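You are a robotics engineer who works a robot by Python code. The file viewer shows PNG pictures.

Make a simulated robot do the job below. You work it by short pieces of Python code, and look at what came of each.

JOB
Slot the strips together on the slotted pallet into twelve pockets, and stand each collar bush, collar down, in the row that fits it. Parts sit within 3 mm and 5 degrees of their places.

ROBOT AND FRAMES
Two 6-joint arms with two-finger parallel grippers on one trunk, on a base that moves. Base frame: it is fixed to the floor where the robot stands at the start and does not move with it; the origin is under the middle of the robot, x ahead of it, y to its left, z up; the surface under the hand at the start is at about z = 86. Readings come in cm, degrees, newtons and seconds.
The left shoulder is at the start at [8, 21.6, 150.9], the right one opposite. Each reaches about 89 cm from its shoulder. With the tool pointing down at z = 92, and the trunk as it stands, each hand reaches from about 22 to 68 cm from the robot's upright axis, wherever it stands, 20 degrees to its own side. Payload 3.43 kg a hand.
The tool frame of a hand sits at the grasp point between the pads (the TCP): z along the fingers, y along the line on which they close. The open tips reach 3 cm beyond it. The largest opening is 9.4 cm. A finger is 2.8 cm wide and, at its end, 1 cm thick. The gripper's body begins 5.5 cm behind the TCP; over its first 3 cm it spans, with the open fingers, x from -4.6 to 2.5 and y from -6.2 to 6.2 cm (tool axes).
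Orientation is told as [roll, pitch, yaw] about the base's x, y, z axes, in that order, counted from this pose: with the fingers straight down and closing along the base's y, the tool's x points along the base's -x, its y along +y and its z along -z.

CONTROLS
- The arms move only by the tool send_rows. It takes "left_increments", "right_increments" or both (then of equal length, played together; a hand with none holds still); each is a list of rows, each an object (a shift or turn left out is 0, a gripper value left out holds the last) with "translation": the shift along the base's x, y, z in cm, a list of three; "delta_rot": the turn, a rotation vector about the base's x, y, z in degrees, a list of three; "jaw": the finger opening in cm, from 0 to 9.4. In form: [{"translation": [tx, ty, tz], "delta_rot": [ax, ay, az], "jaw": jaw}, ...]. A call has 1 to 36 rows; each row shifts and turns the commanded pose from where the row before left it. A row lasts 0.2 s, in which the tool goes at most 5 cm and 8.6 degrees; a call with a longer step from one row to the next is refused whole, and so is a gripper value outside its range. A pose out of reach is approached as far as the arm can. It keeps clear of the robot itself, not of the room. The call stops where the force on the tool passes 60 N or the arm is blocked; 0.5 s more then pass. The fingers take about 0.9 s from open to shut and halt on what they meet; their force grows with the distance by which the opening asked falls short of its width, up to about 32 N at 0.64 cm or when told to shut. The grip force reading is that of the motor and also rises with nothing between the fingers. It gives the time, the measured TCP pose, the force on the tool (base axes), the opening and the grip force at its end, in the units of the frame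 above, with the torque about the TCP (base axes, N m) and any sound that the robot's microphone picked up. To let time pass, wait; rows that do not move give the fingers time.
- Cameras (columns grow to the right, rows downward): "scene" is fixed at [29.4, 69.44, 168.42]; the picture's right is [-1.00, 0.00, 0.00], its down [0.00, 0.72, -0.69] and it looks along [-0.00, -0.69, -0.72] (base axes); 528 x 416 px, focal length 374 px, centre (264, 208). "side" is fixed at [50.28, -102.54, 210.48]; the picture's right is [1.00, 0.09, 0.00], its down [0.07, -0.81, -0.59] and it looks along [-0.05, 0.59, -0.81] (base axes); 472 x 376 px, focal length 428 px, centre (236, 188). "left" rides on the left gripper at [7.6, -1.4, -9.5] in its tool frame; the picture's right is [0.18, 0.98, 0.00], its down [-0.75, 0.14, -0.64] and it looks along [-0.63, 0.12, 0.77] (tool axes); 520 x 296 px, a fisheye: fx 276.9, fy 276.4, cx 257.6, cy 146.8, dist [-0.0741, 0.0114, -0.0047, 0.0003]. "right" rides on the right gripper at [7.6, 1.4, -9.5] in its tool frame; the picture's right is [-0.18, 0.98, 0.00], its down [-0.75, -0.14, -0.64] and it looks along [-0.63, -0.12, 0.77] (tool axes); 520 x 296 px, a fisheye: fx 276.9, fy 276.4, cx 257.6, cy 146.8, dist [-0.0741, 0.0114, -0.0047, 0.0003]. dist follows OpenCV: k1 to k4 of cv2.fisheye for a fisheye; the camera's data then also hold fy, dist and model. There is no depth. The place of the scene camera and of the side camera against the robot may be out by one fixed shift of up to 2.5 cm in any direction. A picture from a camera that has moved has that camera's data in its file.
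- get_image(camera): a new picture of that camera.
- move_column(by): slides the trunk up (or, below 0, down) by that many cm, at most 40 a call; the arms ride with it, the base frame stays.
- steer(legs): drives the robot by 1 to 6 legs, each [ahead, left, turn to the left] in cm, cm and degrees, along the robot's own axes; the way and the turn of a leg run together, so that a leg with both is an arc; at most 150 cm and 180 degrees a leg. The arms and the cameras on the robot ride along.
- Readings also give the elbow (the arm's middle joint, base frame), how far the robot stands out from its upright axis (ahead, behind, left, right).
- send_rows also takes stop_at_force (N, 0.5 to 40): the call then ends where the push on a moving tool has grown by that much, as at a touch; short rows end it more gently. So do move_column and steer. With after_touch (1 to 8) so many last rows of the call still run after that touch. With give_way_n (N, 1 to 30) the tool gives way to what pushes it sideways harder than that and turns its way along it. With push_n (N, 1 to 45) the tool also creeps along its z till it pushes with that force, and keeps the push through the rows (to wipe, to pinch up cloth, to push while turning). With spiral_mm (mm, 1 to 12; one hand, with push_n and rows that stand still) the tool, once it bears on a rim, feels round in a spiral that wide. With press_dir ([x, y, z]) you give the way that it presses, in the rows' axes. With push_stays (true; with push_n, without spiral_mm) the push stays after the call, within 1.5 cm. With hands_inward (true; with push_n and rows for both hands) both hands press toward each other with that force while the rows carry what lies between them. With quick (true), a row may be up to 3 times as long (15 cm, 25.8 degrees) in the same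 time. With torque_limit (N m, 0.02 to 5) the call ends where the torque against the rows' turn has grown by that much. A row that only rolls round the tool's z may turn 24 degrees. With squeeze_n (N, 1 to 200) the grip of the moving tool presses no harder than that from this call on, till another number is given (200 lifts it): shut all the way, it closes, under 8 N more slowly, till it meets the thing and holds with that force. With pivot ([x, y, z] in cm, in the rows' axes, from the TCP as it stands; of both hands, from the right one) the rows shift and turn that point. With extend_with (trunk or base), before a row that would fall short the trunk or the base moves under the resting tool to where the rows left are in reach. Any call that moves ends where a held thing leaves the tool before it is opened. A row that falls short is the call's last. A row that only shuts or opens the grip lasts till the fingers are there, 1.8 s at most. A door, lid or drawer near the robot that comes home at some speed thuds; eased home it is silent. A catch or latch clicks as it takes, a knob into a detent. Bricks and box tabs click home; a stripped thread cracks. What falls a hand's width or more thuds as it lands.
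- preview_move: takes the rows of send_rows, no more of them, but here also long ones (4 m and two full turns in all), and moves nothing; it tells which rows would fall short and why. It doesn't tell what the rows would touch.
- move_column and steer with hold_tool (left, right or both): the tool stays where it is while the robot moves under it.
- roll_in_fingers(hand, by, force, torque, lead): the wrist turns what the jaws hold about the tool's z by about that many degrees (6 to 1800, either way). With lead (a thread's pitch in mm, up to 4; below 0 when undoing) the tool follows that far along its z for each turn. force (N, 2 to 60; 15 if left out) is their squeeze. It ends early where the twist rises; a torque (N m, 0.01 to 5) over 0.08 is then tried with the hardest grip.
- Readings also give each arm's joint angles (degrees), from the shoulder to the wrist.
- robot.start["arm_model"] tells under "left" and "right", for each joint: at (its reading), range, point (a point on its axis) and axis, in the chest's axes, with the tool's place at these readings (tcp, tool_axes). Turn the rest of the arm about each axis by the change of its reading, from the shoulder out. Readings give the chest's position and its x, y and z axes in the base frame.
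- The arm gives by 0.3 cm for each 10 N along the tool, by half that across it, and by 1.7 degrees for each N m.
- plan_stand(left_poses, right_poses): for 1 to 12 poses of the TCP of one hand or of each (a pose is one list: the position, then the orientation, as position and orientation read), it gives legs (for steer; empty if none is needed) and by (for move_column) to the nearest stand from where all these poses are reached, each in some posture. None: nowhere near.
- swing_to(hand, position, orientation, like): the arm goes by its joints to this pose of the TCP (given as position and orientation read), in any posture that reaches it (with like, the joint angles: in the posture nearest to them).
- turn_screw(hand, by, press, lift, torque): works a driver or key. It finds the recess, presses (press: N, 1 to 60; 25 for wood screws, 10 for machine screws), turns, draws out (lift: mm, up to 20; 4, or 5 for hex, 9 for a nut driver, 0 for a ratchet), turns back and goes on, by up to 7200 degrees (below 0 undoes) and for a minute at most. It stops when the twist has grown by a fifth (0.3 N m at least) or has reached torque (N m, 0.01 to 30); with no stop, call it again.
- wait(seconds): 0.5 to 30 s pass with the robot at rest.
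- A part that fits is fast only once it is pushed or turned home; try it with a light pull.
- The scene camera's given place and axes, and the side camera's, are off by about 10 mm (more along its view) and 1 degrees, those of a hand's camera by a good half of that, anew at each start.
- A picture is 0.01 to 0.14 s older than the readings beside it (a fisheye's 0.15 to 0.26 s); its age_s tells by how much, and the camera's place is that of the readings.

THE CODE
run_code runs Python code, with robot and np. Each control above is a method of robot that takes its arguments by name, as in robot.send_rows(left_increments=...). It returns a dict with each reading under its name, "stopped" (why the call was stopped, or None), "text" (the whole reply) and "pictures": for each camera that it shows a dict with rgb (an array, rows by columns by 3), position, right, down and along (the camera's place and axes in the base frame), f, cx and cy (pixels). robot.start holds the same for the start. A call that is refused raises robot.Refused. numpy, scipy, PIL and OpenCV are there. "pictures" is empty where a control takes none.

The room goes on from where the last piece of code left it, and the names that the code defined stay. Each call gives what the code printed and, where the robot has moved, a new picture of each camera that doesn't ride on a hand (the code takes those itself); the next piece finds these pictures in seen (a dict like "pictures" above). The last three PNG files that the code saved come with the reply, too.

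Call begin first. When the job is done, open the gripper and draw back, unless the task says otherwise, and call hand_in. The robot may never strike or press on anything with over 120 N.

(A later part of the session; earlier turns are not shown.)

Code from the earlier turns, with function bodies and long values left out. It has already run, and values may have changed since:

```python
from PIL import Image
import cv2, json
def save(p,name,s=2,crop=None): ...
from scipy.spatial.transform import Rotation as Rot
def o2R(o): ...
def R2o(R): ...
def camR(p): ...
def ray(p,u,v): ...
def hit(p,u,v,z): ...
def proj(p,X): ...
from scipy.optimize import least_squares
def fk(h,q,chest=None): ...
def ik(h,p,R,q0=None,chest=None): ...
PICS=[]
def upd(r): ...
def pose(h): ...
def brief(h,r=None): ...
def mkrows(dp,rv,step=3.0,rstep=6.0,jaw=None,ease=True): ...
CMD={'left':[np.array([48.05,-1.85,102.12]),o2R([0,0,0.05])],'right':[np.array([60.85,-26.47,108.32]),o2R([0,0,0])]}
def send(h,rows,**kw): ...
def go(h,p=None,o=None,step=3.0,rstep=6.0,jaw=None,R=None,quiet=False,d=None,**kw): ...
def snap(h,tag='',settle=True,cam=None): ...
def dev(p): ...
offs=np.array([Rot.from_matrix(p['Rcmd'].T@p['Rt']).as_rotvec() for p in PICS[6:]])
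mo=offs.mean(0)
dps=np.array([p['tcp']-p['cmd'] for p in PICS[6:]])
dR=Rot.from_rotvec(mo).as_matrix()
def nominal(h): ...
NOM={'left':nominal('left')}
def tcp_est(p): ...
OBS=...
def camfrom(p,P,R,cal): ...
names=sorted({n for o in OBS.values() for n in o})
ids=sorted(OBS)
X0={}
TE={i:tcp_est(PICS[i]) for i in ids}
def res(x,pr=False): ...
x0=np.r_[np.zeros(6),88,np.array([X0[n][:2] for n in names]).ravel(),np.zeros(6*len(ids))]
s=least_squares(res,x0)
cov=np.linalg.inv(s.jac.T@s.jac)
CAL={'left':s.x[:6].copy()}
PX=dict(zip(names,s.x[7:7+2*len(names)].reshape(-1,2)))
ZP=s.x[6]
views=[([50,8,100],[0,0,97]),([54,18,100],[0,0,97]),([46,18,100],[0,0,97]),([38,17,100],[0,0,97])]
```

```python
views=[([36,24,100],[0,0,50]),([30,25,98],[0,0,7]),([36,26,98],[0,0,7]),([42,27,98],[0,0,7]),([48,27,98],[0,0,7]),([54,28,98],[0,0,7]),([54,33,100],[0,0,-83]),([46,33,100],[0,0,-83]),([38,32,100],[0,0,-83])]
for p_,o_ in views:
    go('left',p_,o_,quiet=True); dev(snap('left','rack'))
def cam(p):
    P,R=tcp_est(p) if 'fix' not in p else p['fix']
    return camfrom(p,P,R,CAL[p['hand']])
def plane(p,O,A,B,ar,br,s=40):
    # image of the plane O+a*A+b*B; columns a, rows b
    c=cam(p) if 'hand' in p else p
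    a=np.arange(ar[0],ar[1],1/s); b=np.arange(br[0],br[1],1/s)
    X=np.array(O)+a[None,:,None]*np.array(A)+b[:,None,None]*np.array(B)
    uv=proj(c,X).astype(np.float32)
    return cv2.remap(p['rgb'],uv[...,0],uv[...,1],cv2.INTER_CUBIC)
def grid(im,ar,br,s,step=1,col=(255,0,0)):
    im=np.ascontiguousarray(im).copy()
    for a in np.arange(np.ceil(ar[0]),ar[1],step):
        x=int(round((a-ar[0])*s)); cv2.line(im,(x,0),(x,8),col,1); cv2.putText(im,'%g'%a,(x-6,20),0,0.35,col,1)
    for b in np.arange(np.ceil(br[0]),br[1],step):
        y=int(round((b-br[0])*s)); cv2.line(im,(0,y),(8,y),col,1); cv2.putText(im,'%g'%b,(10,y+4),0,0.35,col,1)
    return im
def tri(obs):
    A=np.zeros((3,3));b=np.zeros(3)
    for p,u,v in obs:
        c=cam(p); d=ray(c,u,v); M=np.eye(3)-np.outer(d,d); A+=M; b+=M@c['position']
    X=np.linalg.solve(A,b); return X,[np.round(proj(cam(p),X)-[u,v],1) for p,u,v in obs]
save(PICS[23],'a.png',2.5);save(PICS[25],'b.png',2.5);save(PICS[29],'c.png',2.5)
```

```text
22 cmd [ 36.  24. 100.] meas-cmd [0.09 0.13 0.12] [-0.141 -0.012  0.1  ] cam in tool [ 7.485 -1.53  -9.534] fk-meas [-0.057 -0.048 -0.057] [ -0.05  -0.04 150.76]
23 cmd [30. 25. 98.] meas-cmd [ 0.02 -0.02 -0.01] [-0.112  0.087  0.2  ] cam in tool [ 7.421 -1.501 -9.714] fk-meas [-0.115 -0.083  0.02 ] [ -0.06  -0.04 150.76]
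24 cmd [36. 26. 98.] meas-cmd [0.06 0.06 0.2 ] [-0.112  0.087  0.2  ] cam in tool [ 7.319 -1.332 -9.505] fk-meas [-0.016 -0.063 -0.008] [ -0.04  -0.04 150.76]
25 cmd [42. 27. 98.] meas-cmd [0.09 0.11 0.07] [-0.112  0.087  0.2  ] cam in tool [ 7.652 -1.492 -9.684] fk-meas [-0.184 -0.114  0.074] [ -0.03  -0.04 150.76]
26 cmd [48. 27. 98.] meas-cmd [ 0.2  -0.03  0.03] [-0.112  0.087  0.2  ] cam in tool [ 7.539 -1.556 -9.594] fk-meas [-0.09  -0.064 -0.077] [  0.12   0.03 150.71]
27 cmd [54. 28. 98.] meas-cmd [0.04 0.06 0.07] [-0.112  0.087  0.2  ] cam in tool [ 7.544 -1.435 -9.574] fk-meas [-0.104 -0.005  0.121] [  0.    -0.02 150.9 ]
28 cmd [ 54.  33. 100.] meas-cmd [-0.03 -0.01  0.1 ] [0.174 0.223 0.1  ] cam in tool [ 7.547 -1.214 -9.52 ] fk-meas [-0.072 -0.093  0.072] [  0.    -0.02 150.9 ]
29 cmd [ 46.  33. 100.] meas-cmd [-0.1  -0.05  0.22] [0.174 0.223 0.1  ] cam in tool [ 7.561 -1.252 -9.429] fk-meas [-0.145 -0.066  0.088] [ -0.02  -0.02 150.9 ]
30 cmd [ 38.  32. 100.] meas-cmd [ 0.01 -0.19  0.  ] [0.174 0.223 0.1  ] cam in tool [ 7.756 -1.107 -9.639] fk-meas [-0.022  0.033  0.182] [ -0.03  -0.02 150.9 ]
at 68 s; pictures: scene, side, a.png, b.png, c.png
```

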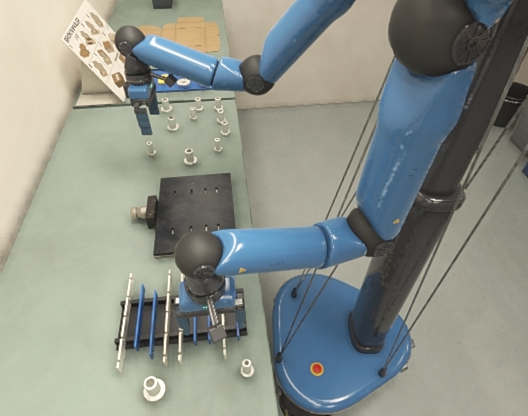

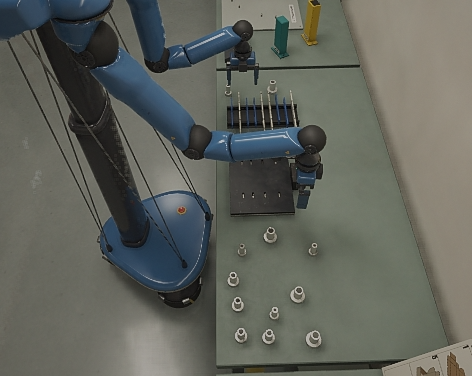

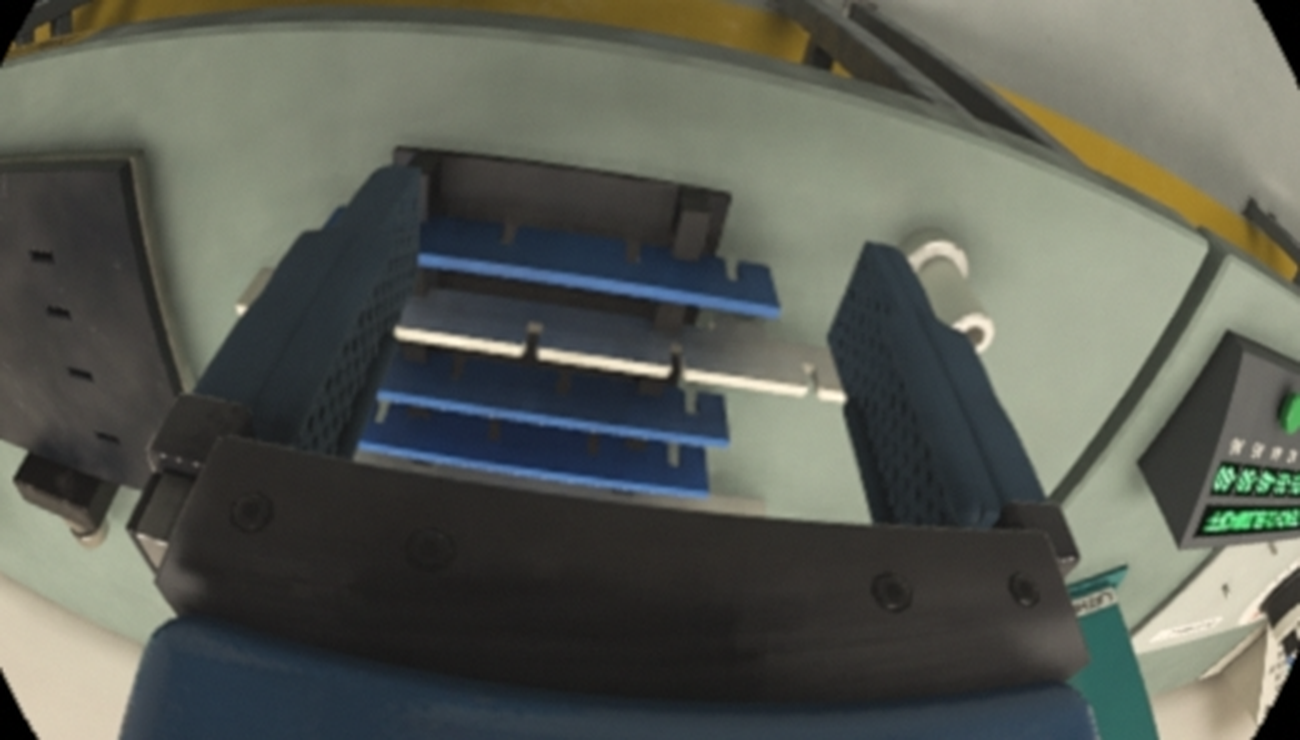

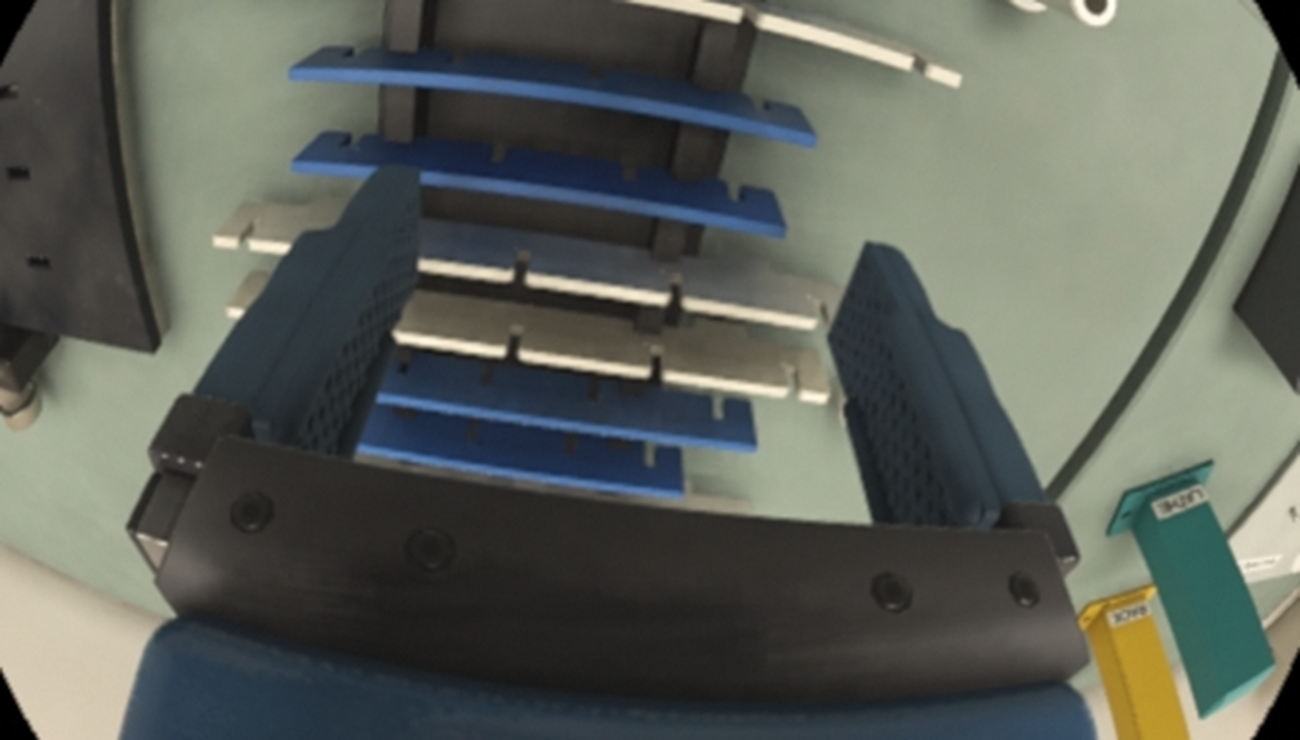

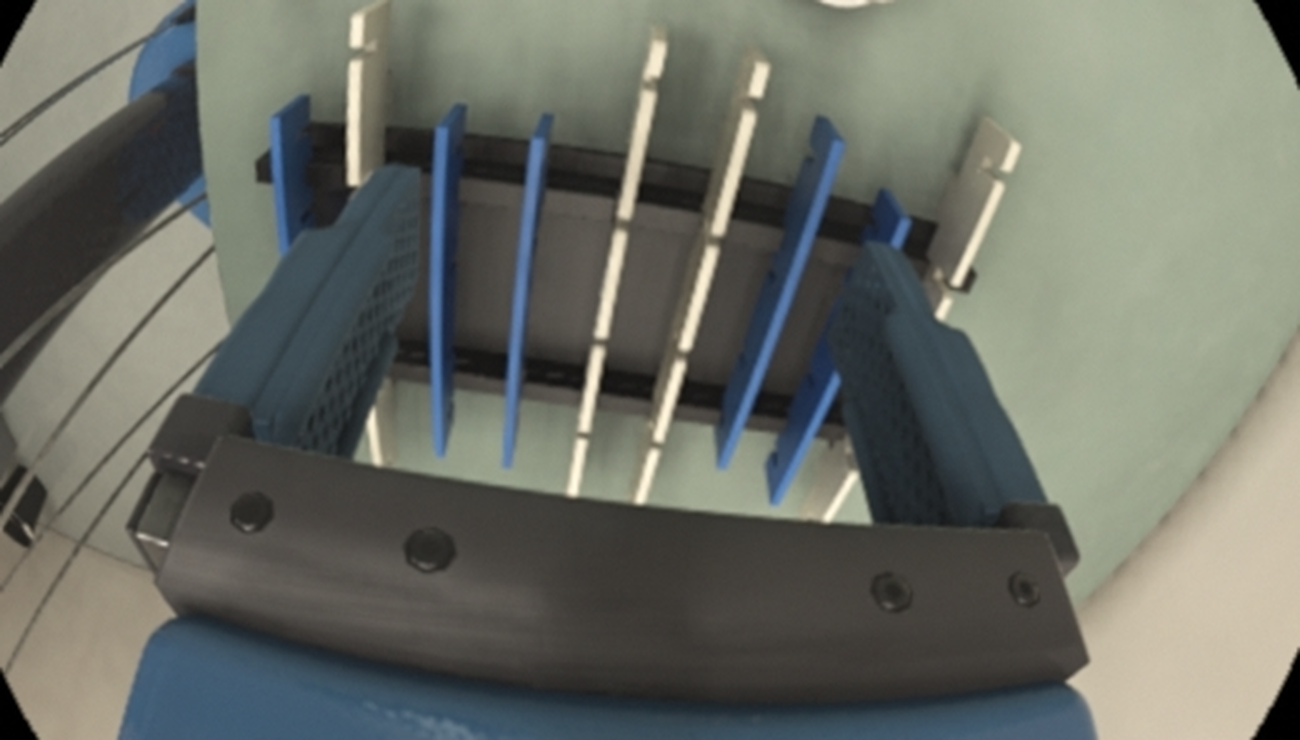

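```python
def T(*obs): return tri([(PICS[i],u/2.5-.3,v/2.5-.3) for i,u,v in obs])
print(T((29,599,345),(19,772,348),(25,520,279)))
print(T((29,622,225),(19,735,441),(25,675,302)))
print(T((29,582,436),(19,814,234)))
print('blue B3 +y end',T((29,540,139),(25,785,233),(21,423,428)))
print('blue B3 -y end',T((29,507,466),(25,293,166),(21,426,75)))
th=np.radians(7.06); U=np.array([np.cos(th),np.sin(th),0]); V=np.array([-np.sin(th),np.cos(th),0]); Z=np.array([0,0,1.])
def uv(X): X=np.array(X); return np.array([X[0]*U[0]+X[1]*U[1],X[0]*V[0]+X[1]*V[1]])
def W(u,v,z): return u*U+v*V+z*Z
for n in PX: print(n,uv(PX[n]))
```

```text
(array([46.967, 24.623, 89.855]), [array([-0.3, -0.1]), array([-1. ,  0.7]), array([-0.9, -0.7])])
(array([46.361, 29.599, 89.842]), [array([-0.5,  0.7]), array([-0.7,  0. ]), array([ 0.5, -0.5])])
(array([47.553, 19.631, 89.775]), [array([-0.5,  0.1]), array([-0.6, -0. ])])
blue B3 +y end (array([43.005, 31.906, 89.87 ]), [array([-0.9, -0.2]), array([0.4, 0.6]), array([-0.3, -0.5])])
blue B3 -y end (array([44.842, 16.742, 89.813]), [array([-0.3, -0. ]), array([0.2, 0.1]), array([-0.4, -0.2])])
CfL [57.407  0.563]
CfR [ 57.272 -29.111]
CnL [35.612  0.543]
CnR [ 35.81  -29.028]
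S0L [40.284 -6.838]
S0R [ 40.288 -21.753]
S1L [43.666 -6.812]
S1R [ 43.655 -21.746]
S2L [47.829 -6.84 ]
S2R [ 47.837 -21.751]
S3L [52.823 -6.835]
S3R [ 52.816 -21.785]
at 68 s; pictures: none, as the robot has not moved
```

```python
ZT=89.85
ar=(33,66); br=(5,32)
def top(i,ar,br,z,s=20): return grid(plane(PICS[i],[0,0,z],U,V,ar,br,s),ar,br,s,2)
im=np.vstack([np.hstack([top(19,ar,br,ZT),top(20,ar,br,ZT)]),np.hstack([top(29,ar,br,ZT),top(30,ar,br,ZT)])]); Image.fromarray(im).save('a.png')
im=np.vstack([np.hstack([top(24,ar,br,ZT),top(25,ar,br,ZT)]),np.hstack([top(26,ar,br,ZT),top(27,ar,br,ZT)])]); Image.fromarray(im).save('b.png')
```

```text
at 68 s; pictures: a.png, b.png
```

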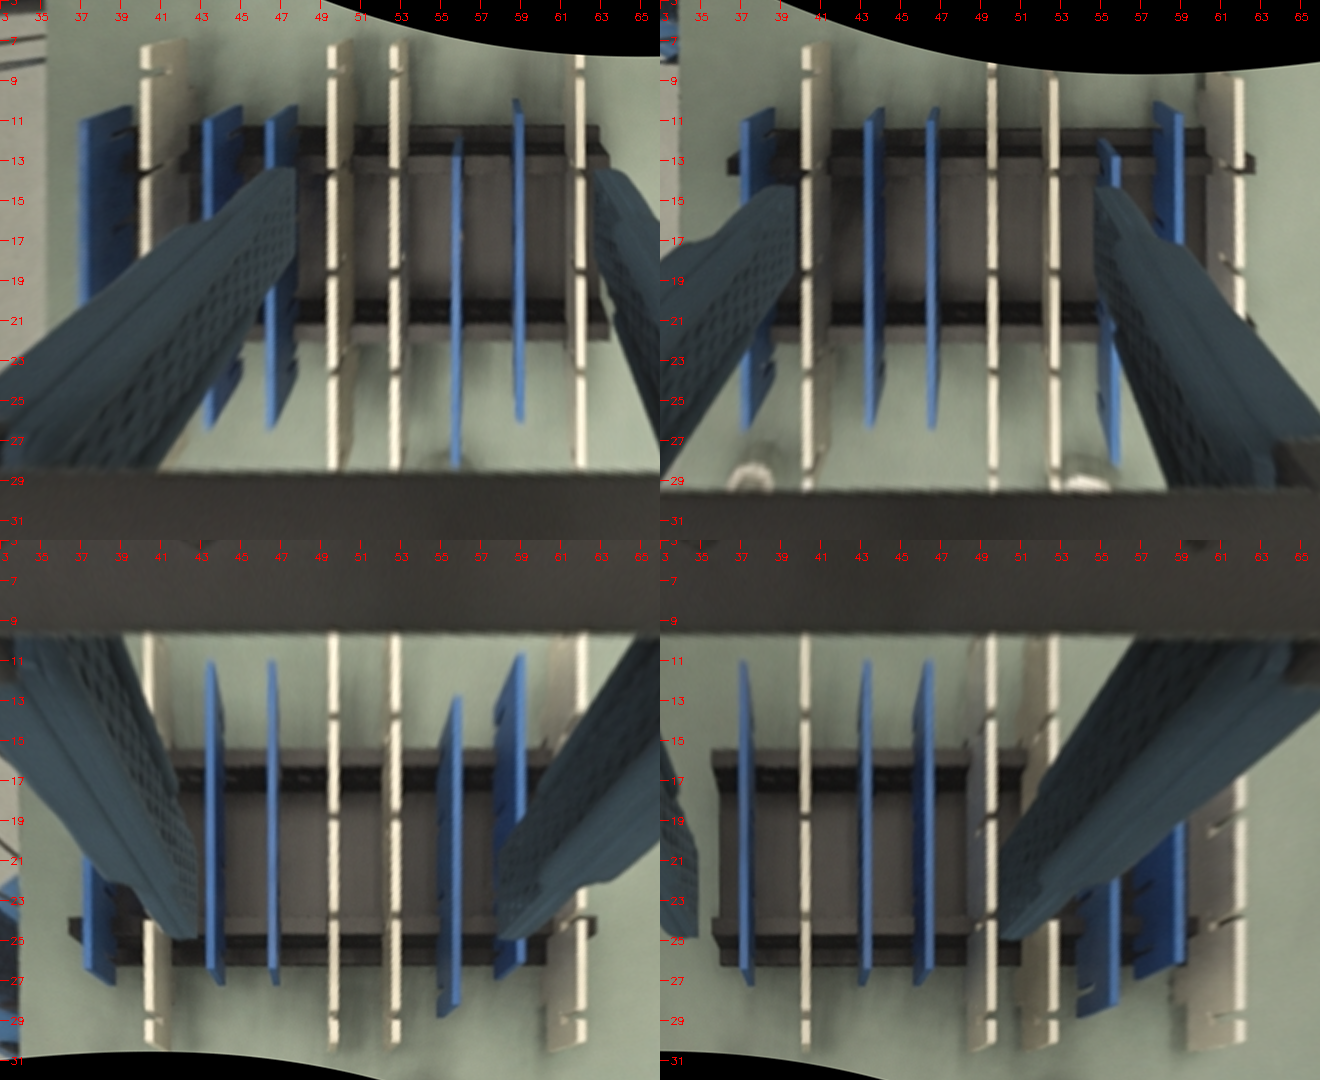

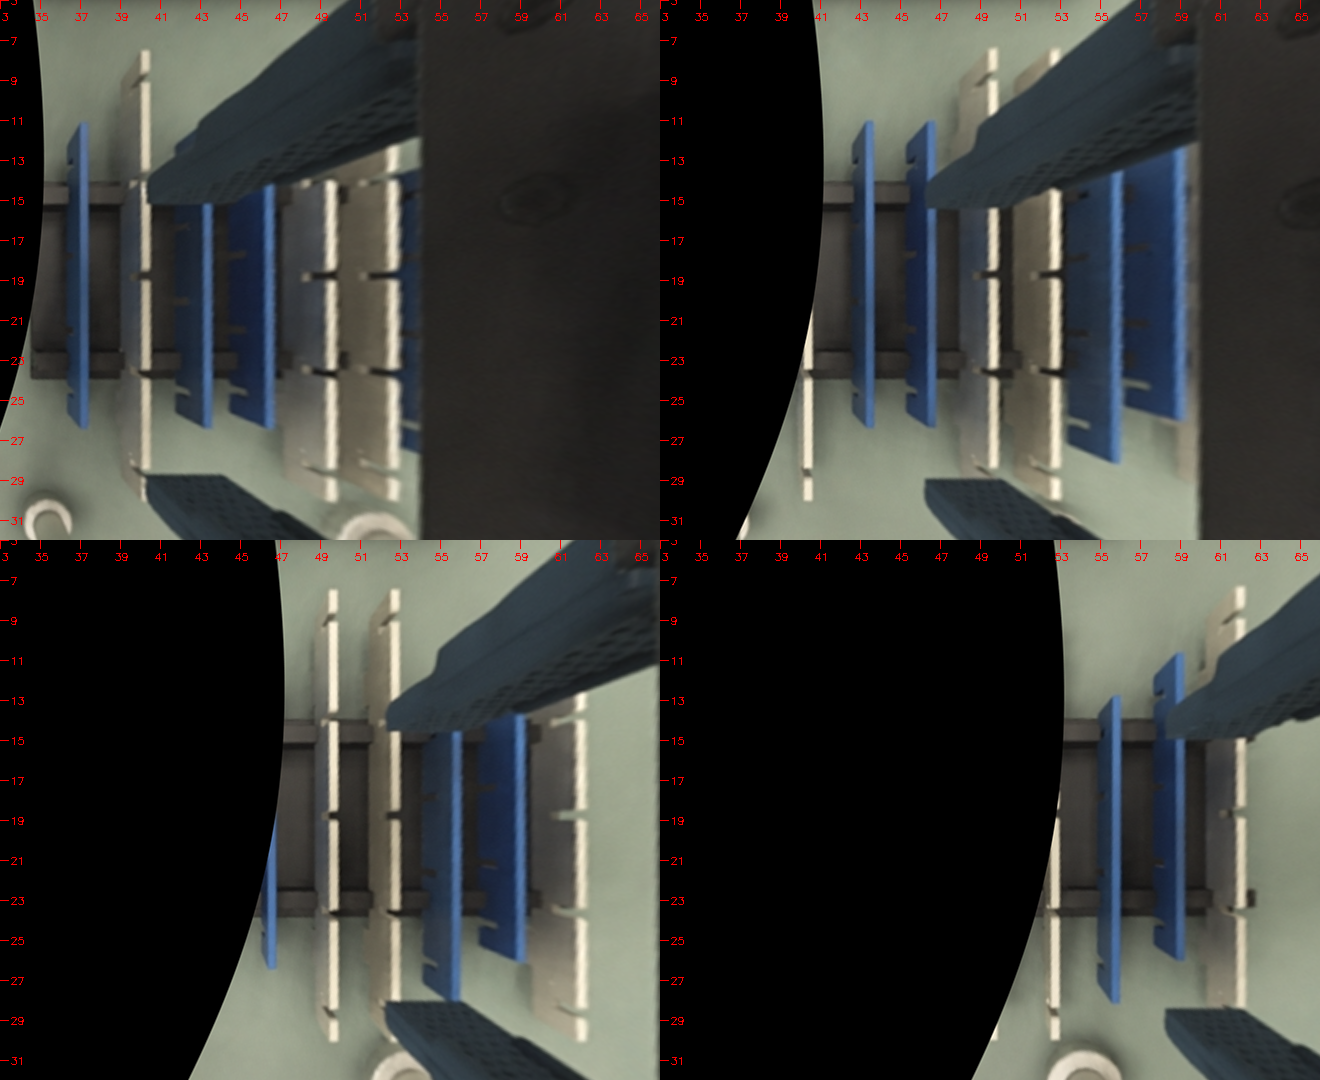

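```python
US=[37.2+3.1*i for i in range(9)]
def face(i,u,s=36,ar=(6,32),zr=(-91,-85)):
    return grid(plane(PICS[i],W(u,0,0),V,-Z,ar,zr,s),ar,zr,s,1)
Image.fromarray(np.vstack([face(2,US[0]-.2),face(23,US[0]-.2),face(23,US[2]-.2),face(24,US[3]-.2),face(25,US[6]-.2),face(26,US[7]-.2)])).save('a.png')
Image.fromarray(np.vstack([face(2,US[1]-.2),face(23,US[1]-.2),face(25,US[4]-.2),face(26,US[5]-.2),face(27,US[8]-.2),face(0,US[8]-.2)])).save('b.png')
```

```text
at 68 s; pictures: a.png, b.png
```

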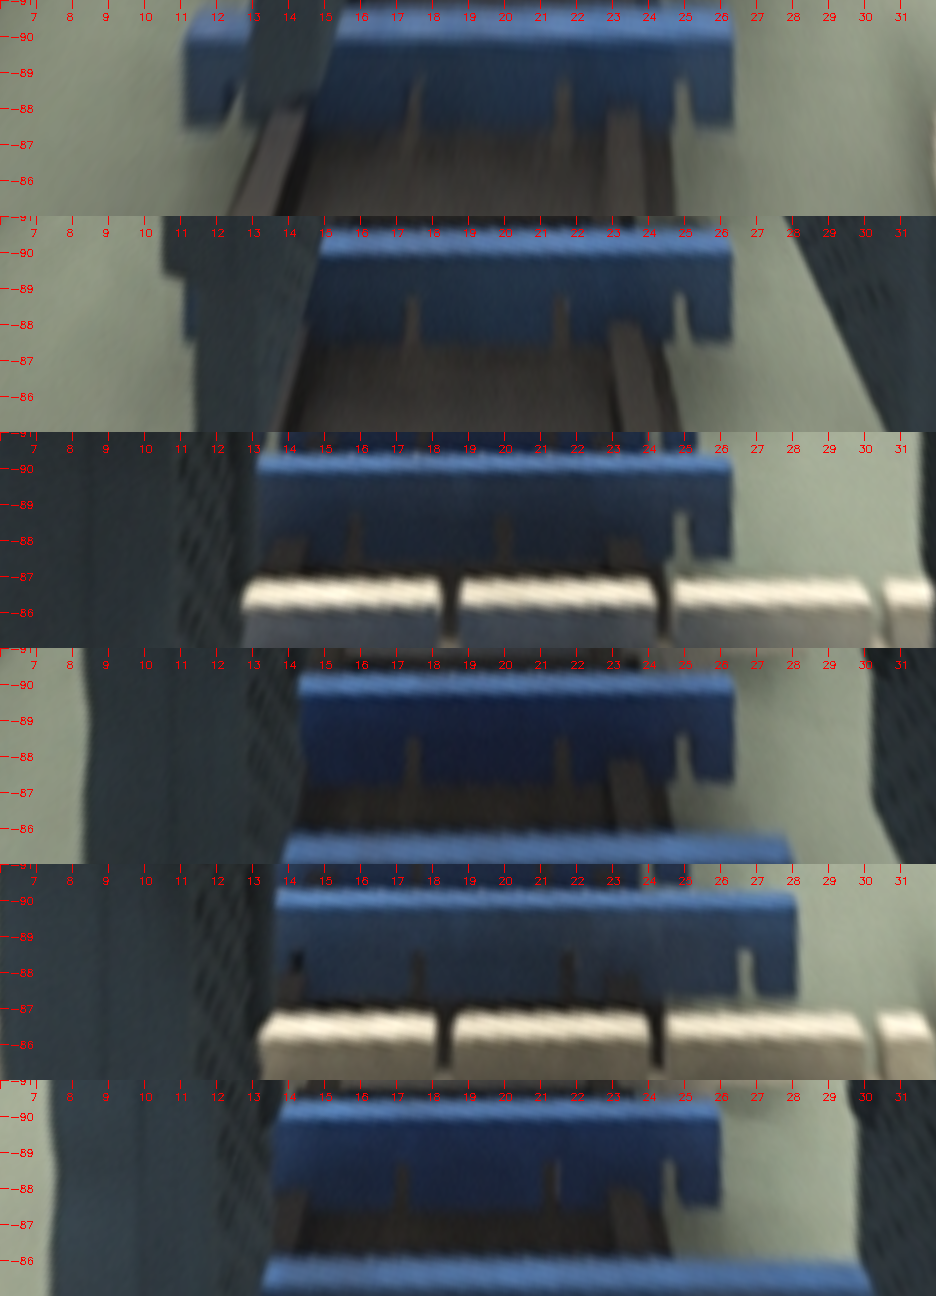

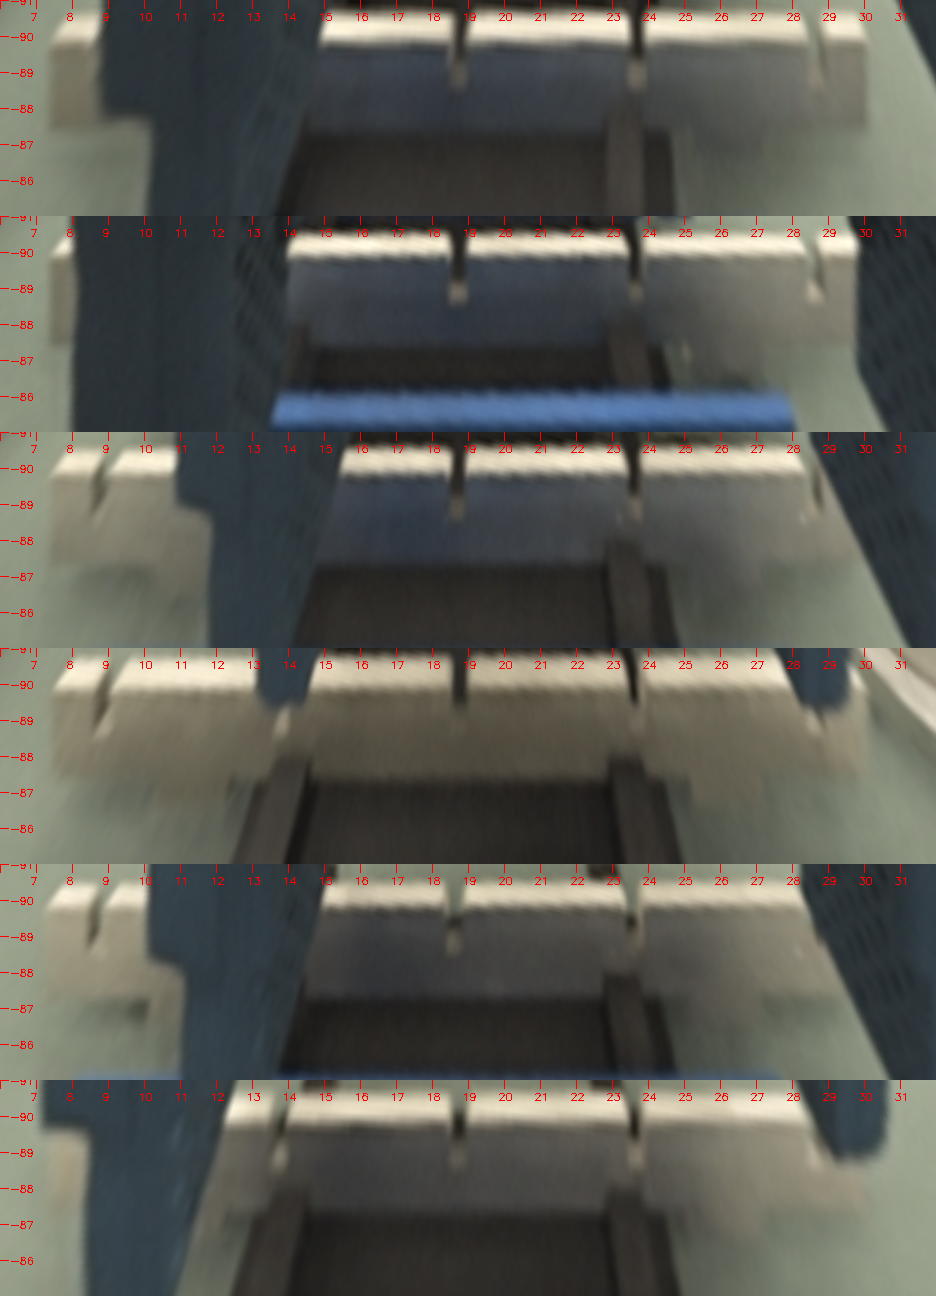

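```python
a1=(38,55); b1=(-9.5,-4.2); b2=(-24.4,-19.1)
def topz(i,ar,br,z,s=60): return grid(plane(PICS[i],[0,0,z],U,V,ar,br,s),ar,br,s,1)
def br_(im,g=2.2): return np.clip(im.astype(float)*g,0,255).astype(np.uint8)
ims=[topz(11,a1,b1,ZP),topz(12,a1,b1,ZP),topz(15,a1,b2,ZP),topz(7,a1,b2,ZP)]
Image.fromarray(br_(np.vstack(ims))).save('a.png')
go('left',[45,10,101],[0,0,-83],jaw=0); p=snap('left','closed'); brief('left'); save(p,'b.png',2.5)
```

```text
left p [ 45.31  10.06 100.91] o [ -0.2   0.2 -82.9] F [0.7 0.6 0.9] T [-0.03 -0.01 -0.01] w 0.04 g 25.0 t 70.1 stop None
left p [ 45.32  10.05 100.91] o [ -0.1   0.1 -82.9] F [-0.6  0.6  0.5] T [0.02 0.   0.02] w 0.04 g 25.3 t 70.6 stop None
at 71 s; pictures: scene, side, a.png, b.png
```

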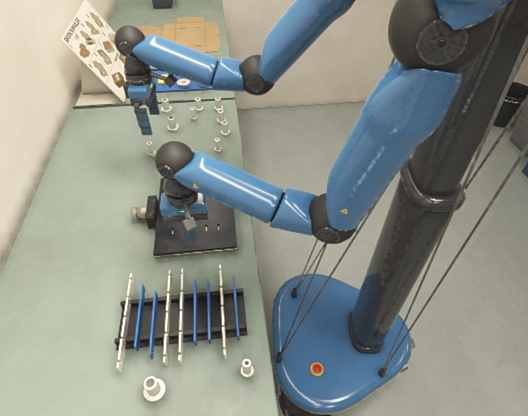

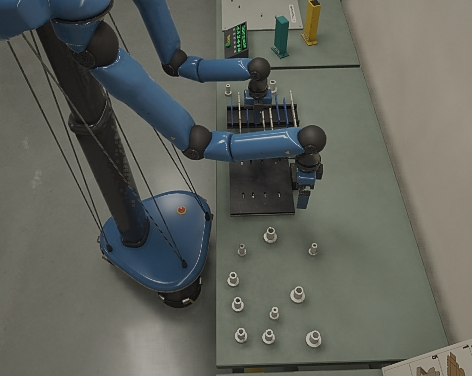

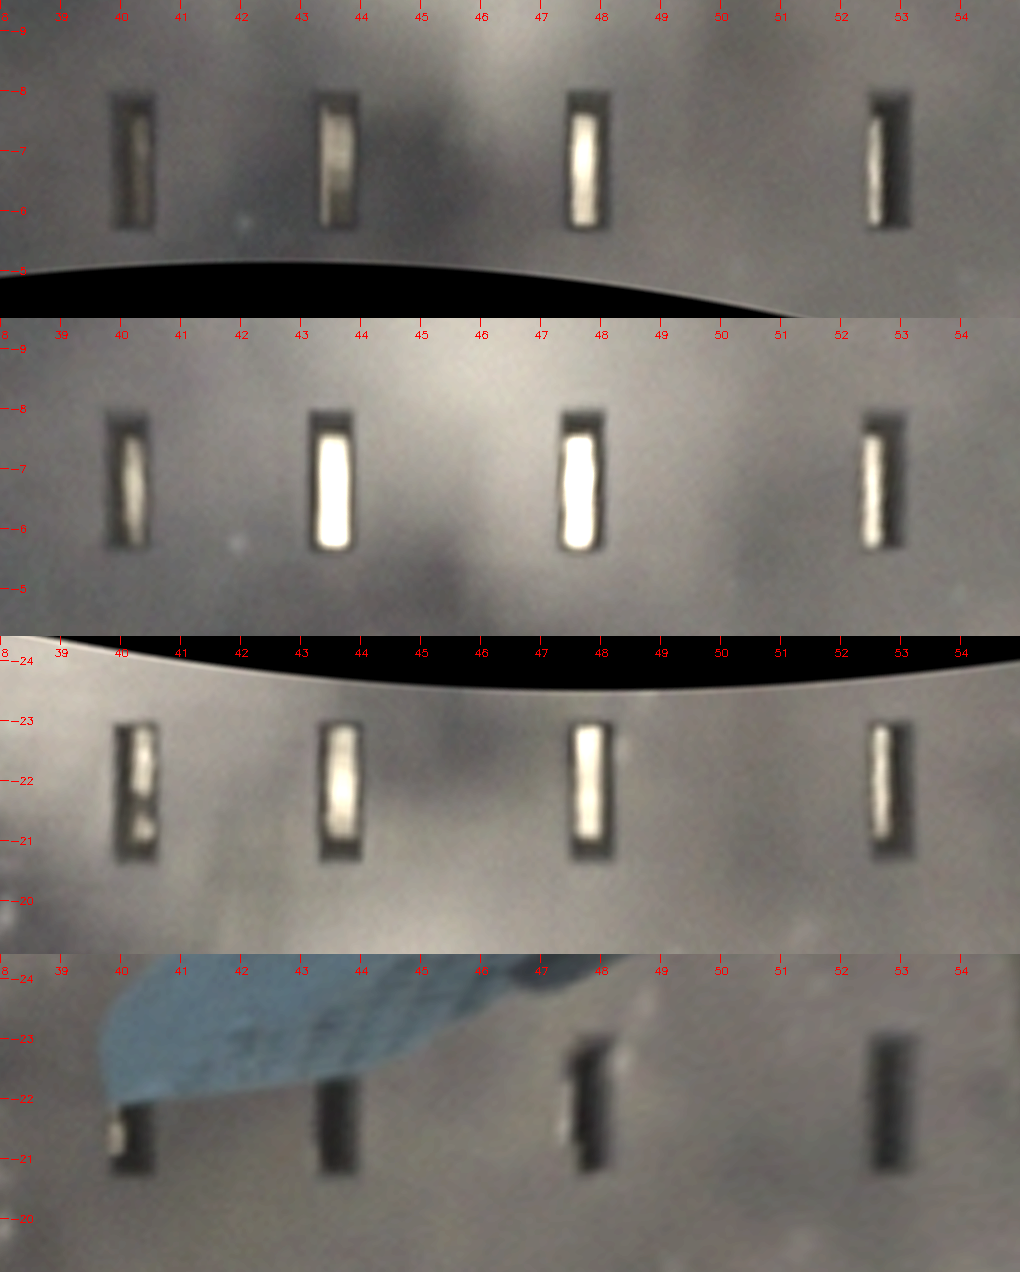

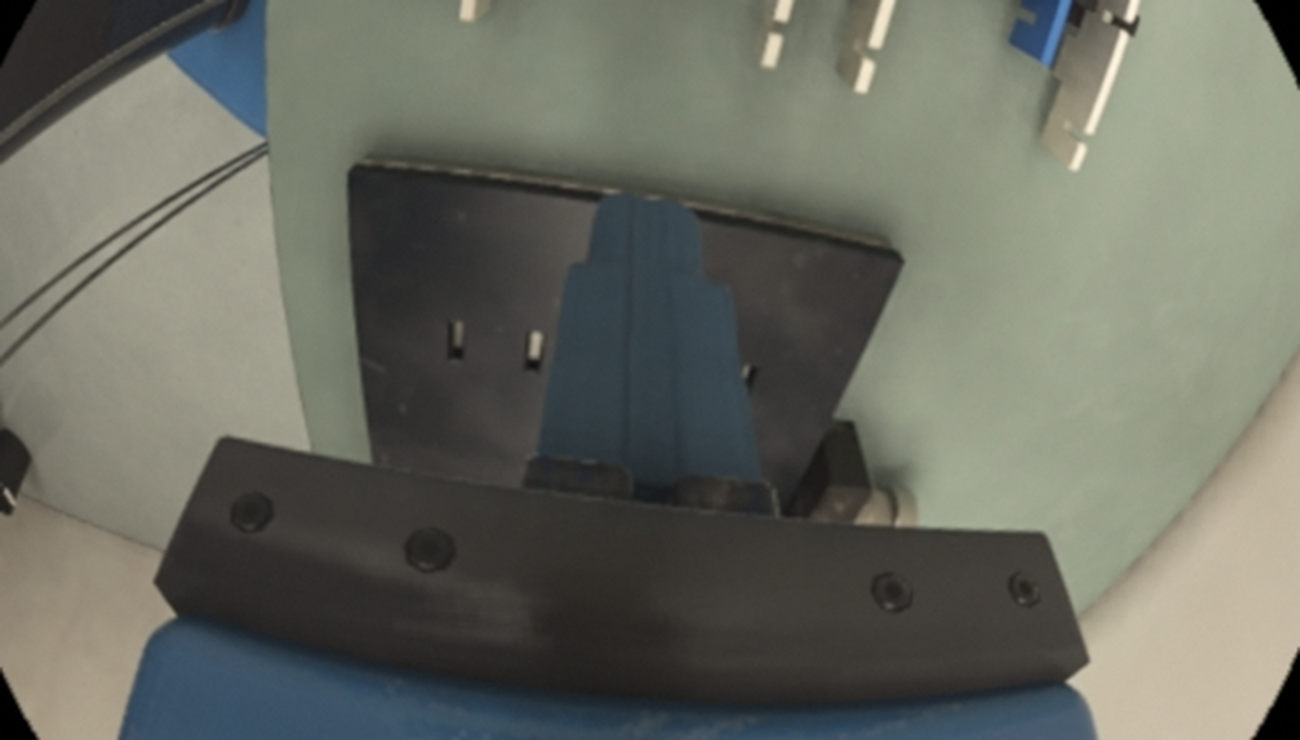

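```python
def toolcam(p): return camfrom(p,np.zeros(3),np.eye(3),CAL[p['hand']])
tc=toolcam(PICS[4])
for n,(u,v) in dict(Ln=(419,169),Lf=(418,275),Rn=(866,243),Rf=(829,338),closed=(650,199)).items(): print(n,hit(tc,u/2.5-.3,v/2.5-.3,3.0))
go('left',W(46.5,-10,94),[0,0,-83])
upd(robot.wait(seconds=0.5)); brief('left')
r=go('left',W(46.5,-10,90.3),step=0.2,stop_at_force=3); print(r['text'])
r=upd(robot.wait(seconds=1)); brief('left')
```

```text
Ln [ 1.334 -4.785  3.   ]
Lf [-1.318 -4.773  3.   ]
Rn [1.313 4.788 3.   ]
Rf [-1.36   4.841  3.   ]
closed [1.343 0.011 3.   ]
left p [47.46 -4.19 93.92] o [ -0.1   0.2 -82.9] F [-0.2 -0.7  0.1] T [ 0.01 -0.04 -0.02] w 0.04 g 24.8 t 72.4 stop None
left p [47.47 -4.18 93.92] o [ -0.1   0.1 -82.9] F [ 0.  -0.1 -0.4] T [ 0.   -0.02 -0.03] w 0.04 g 25.0 t 72.9 stop None
NOTE: stopped in row 18 (left hand): the force on the tool changed by as much as was asked; the commanded pose now lies on the row's line, as far along as the tool got []
left p [47.55 -4.3  91.27] o [ -0.1   0.1 -82.9] F [-0.7 -0.2  1.6] T [-0.04 -0.01  0.01] w 0.04 g 25.3 t 77.0 stop stopped in row 18 (left hand): the force on the tool changed by as much as was asked; the commanded pose now lies on the row's line, as far along as the tool got
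time: 77.0
left_position: [47.55, -4.3, 91.27]
left_orientation: [-0.1, 0.1, -82.9]
left_ft_force: [-0.7, -0.2, 1.6]
left_torque: [-0.04, -0.01, 0.01]
left_width: 0.04
left_grasp_force: 25.3
left_joint angles: [-33.2, 20.1, 0.0, 65.1, 0.0, -85.3, -49.7]
left_elbow: [21.54, 12.96, 118.27]
right_position: [60.79, -26.54, 108.2]
right_orientation: [0.0, 0.0, 0.0]
right_ft_force: [-0.2, 0.4, -0.1]
right_torque: [-0.02, -0.03, -0.02]
right_width: 9.41
right_grasp_force: 0.0
right_joint angles: [5.3, 31.1, 0.0, 78.3, 0.0, -109.4, -5.3]
right_elbow: [29.63, -23.39, 121.69]
left joints allow a turn about the tool's z of: [120.0, -220.0]
trunk travel left (down, up): [-84.0, 0.0]
robot x, y, heading: [0.03, -0.24, -0.1]
stands out: [65.4, 33.2, 31.2, 32.7]
chest position: [-0.02, -0.01, 150.9]
chest axes: [[1.0, 0.0, -0.0001], [0.0, 1.0, 0.0], [0.0001, 0.0, 1.0]]
stopped in row 18 (left hand): the force on the tool changed by as much as was asked; the commanded pose now lies on the row's line, as far along as the tool got
left p [47.55 -4.3  91.27] o [ -0.1   0.1 -82.9] F [-0.4 -0.8  1. ] T [ 0.    0.02 -0.05] w 0.04 g 25.3 t 78.0 stop None
at 78 s; pictures: scene, side
```

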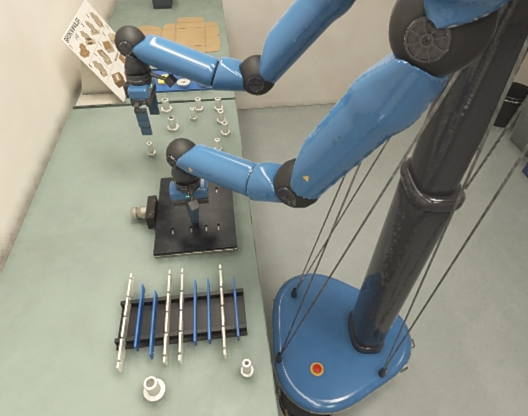

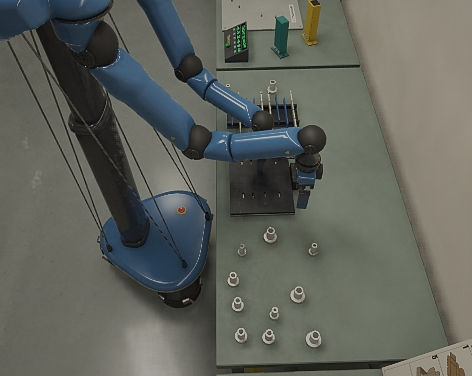

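```python
def send(h,rows,**kw):
    r=None
    for i in range(0,len(rows),36):
        ch=rows[i:i+36]
        r=upd(robot.send_rows(**{h+'_increments':ch},**kw))
        extra=[l for l in r['text'].split('\n') if not any(l.startswith(k) for k in('time','left_','right_','left joints','right joints','trunk travel','robot x','stands out','chest','stopped in'))]
        if extra: print('TEXT:',extra)
        tot=np.sum([w.get('translation',[0,0,0]) for w in ch],0).astype(float); rot=np.sum([np.abs(w.get('delta_rot',[0,0,0])) for w in ch])
        if r['stopped'] and "row's line" in r['stopped'] and rot<0.01 and np.linalg.norm(tot)>0:
            d=tot/np.linalg.norm(tot); CMD[h][0]=CMD[h][0]+d*((pose(h)[0]-CMD[h][0])@d); print('touch stop'); break
        if r['stopped'] or 'short' in r['text'] or any(k in kw for k in('push_n','give_way_n')):
            print('NOTE:',r['stopped']); CMD[h]=list(pose(h)); break
        for w in ch:
            CMD[h][0]=CMD[h][0]+np.array(w.get('translation',[0,0,0])); CMD[h][1]=Rot.from_rotvec(np.radians(w.get('delta_rot',[0,0,0]))).as_matrix()@CMD[h][1]
    return r
CMD['left']=[W(46.5,-10,91.27),o2R([0,0,-83])]
def force(h,s=0.6):
    r=upd(robot.wait(seconds=s)); return np.array(r[h+'_ft_force']),np.array(r[h+'_torque'])
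for i in range(4):
    go('left',d=[0,0,-0.08],quiet=True); F,Tq=force('left'); print(CMD['left'][0],pose('left')[0],F,Tq)
    if F[2]>8: break
go('left',d=[0,0,3]); print(force('left')); brief('left'); print(CMD['left'][0])
```

```text
[47.377 -4.209 91.19 ] [47.5  -4.32 91.15] [-0.3  0.2  3.5] [ 0.   -0.02  0.01]
[47.377 -4.209 91.11 ] [47.5  -4.32 91.15] [-1.9  1.2  5.8] [-0.01 -0.01  0.  ]
[47.377 -4.209 91.03 ] [47.5  -4.32 91.15] [-1.3  0.7  7.9] [ 0.01  0.02 -0.01]
[47.377 -4.209 90.95 ] [47.5  -4.32 91.15] [-1.7  1.8 10.7] [-0.03  0.01 -0.06]
left p [47.74 -4.24 93.71] o [ -0.2   0.1 -82.9] F [-0.5  0.5 -0.6] T [0.02 0.01 0.03] w 0.04 g 25.1 t 82.8 stop None
(array([-0.4, -0.7,  0.9]), array([ 0.02, -0.04, -0.03]))
left p [47.77 -4.26 93.71] o [ -0.1   0.1 -82.9] F [-0.4 -0.7  0.9] T [ 0.02 -0.04 -0.03] w 0.04 g 24.8 t 83.4 stop None
[47.377 -4.209 93.95 ]
at 83 s; pictures: scene, side
```

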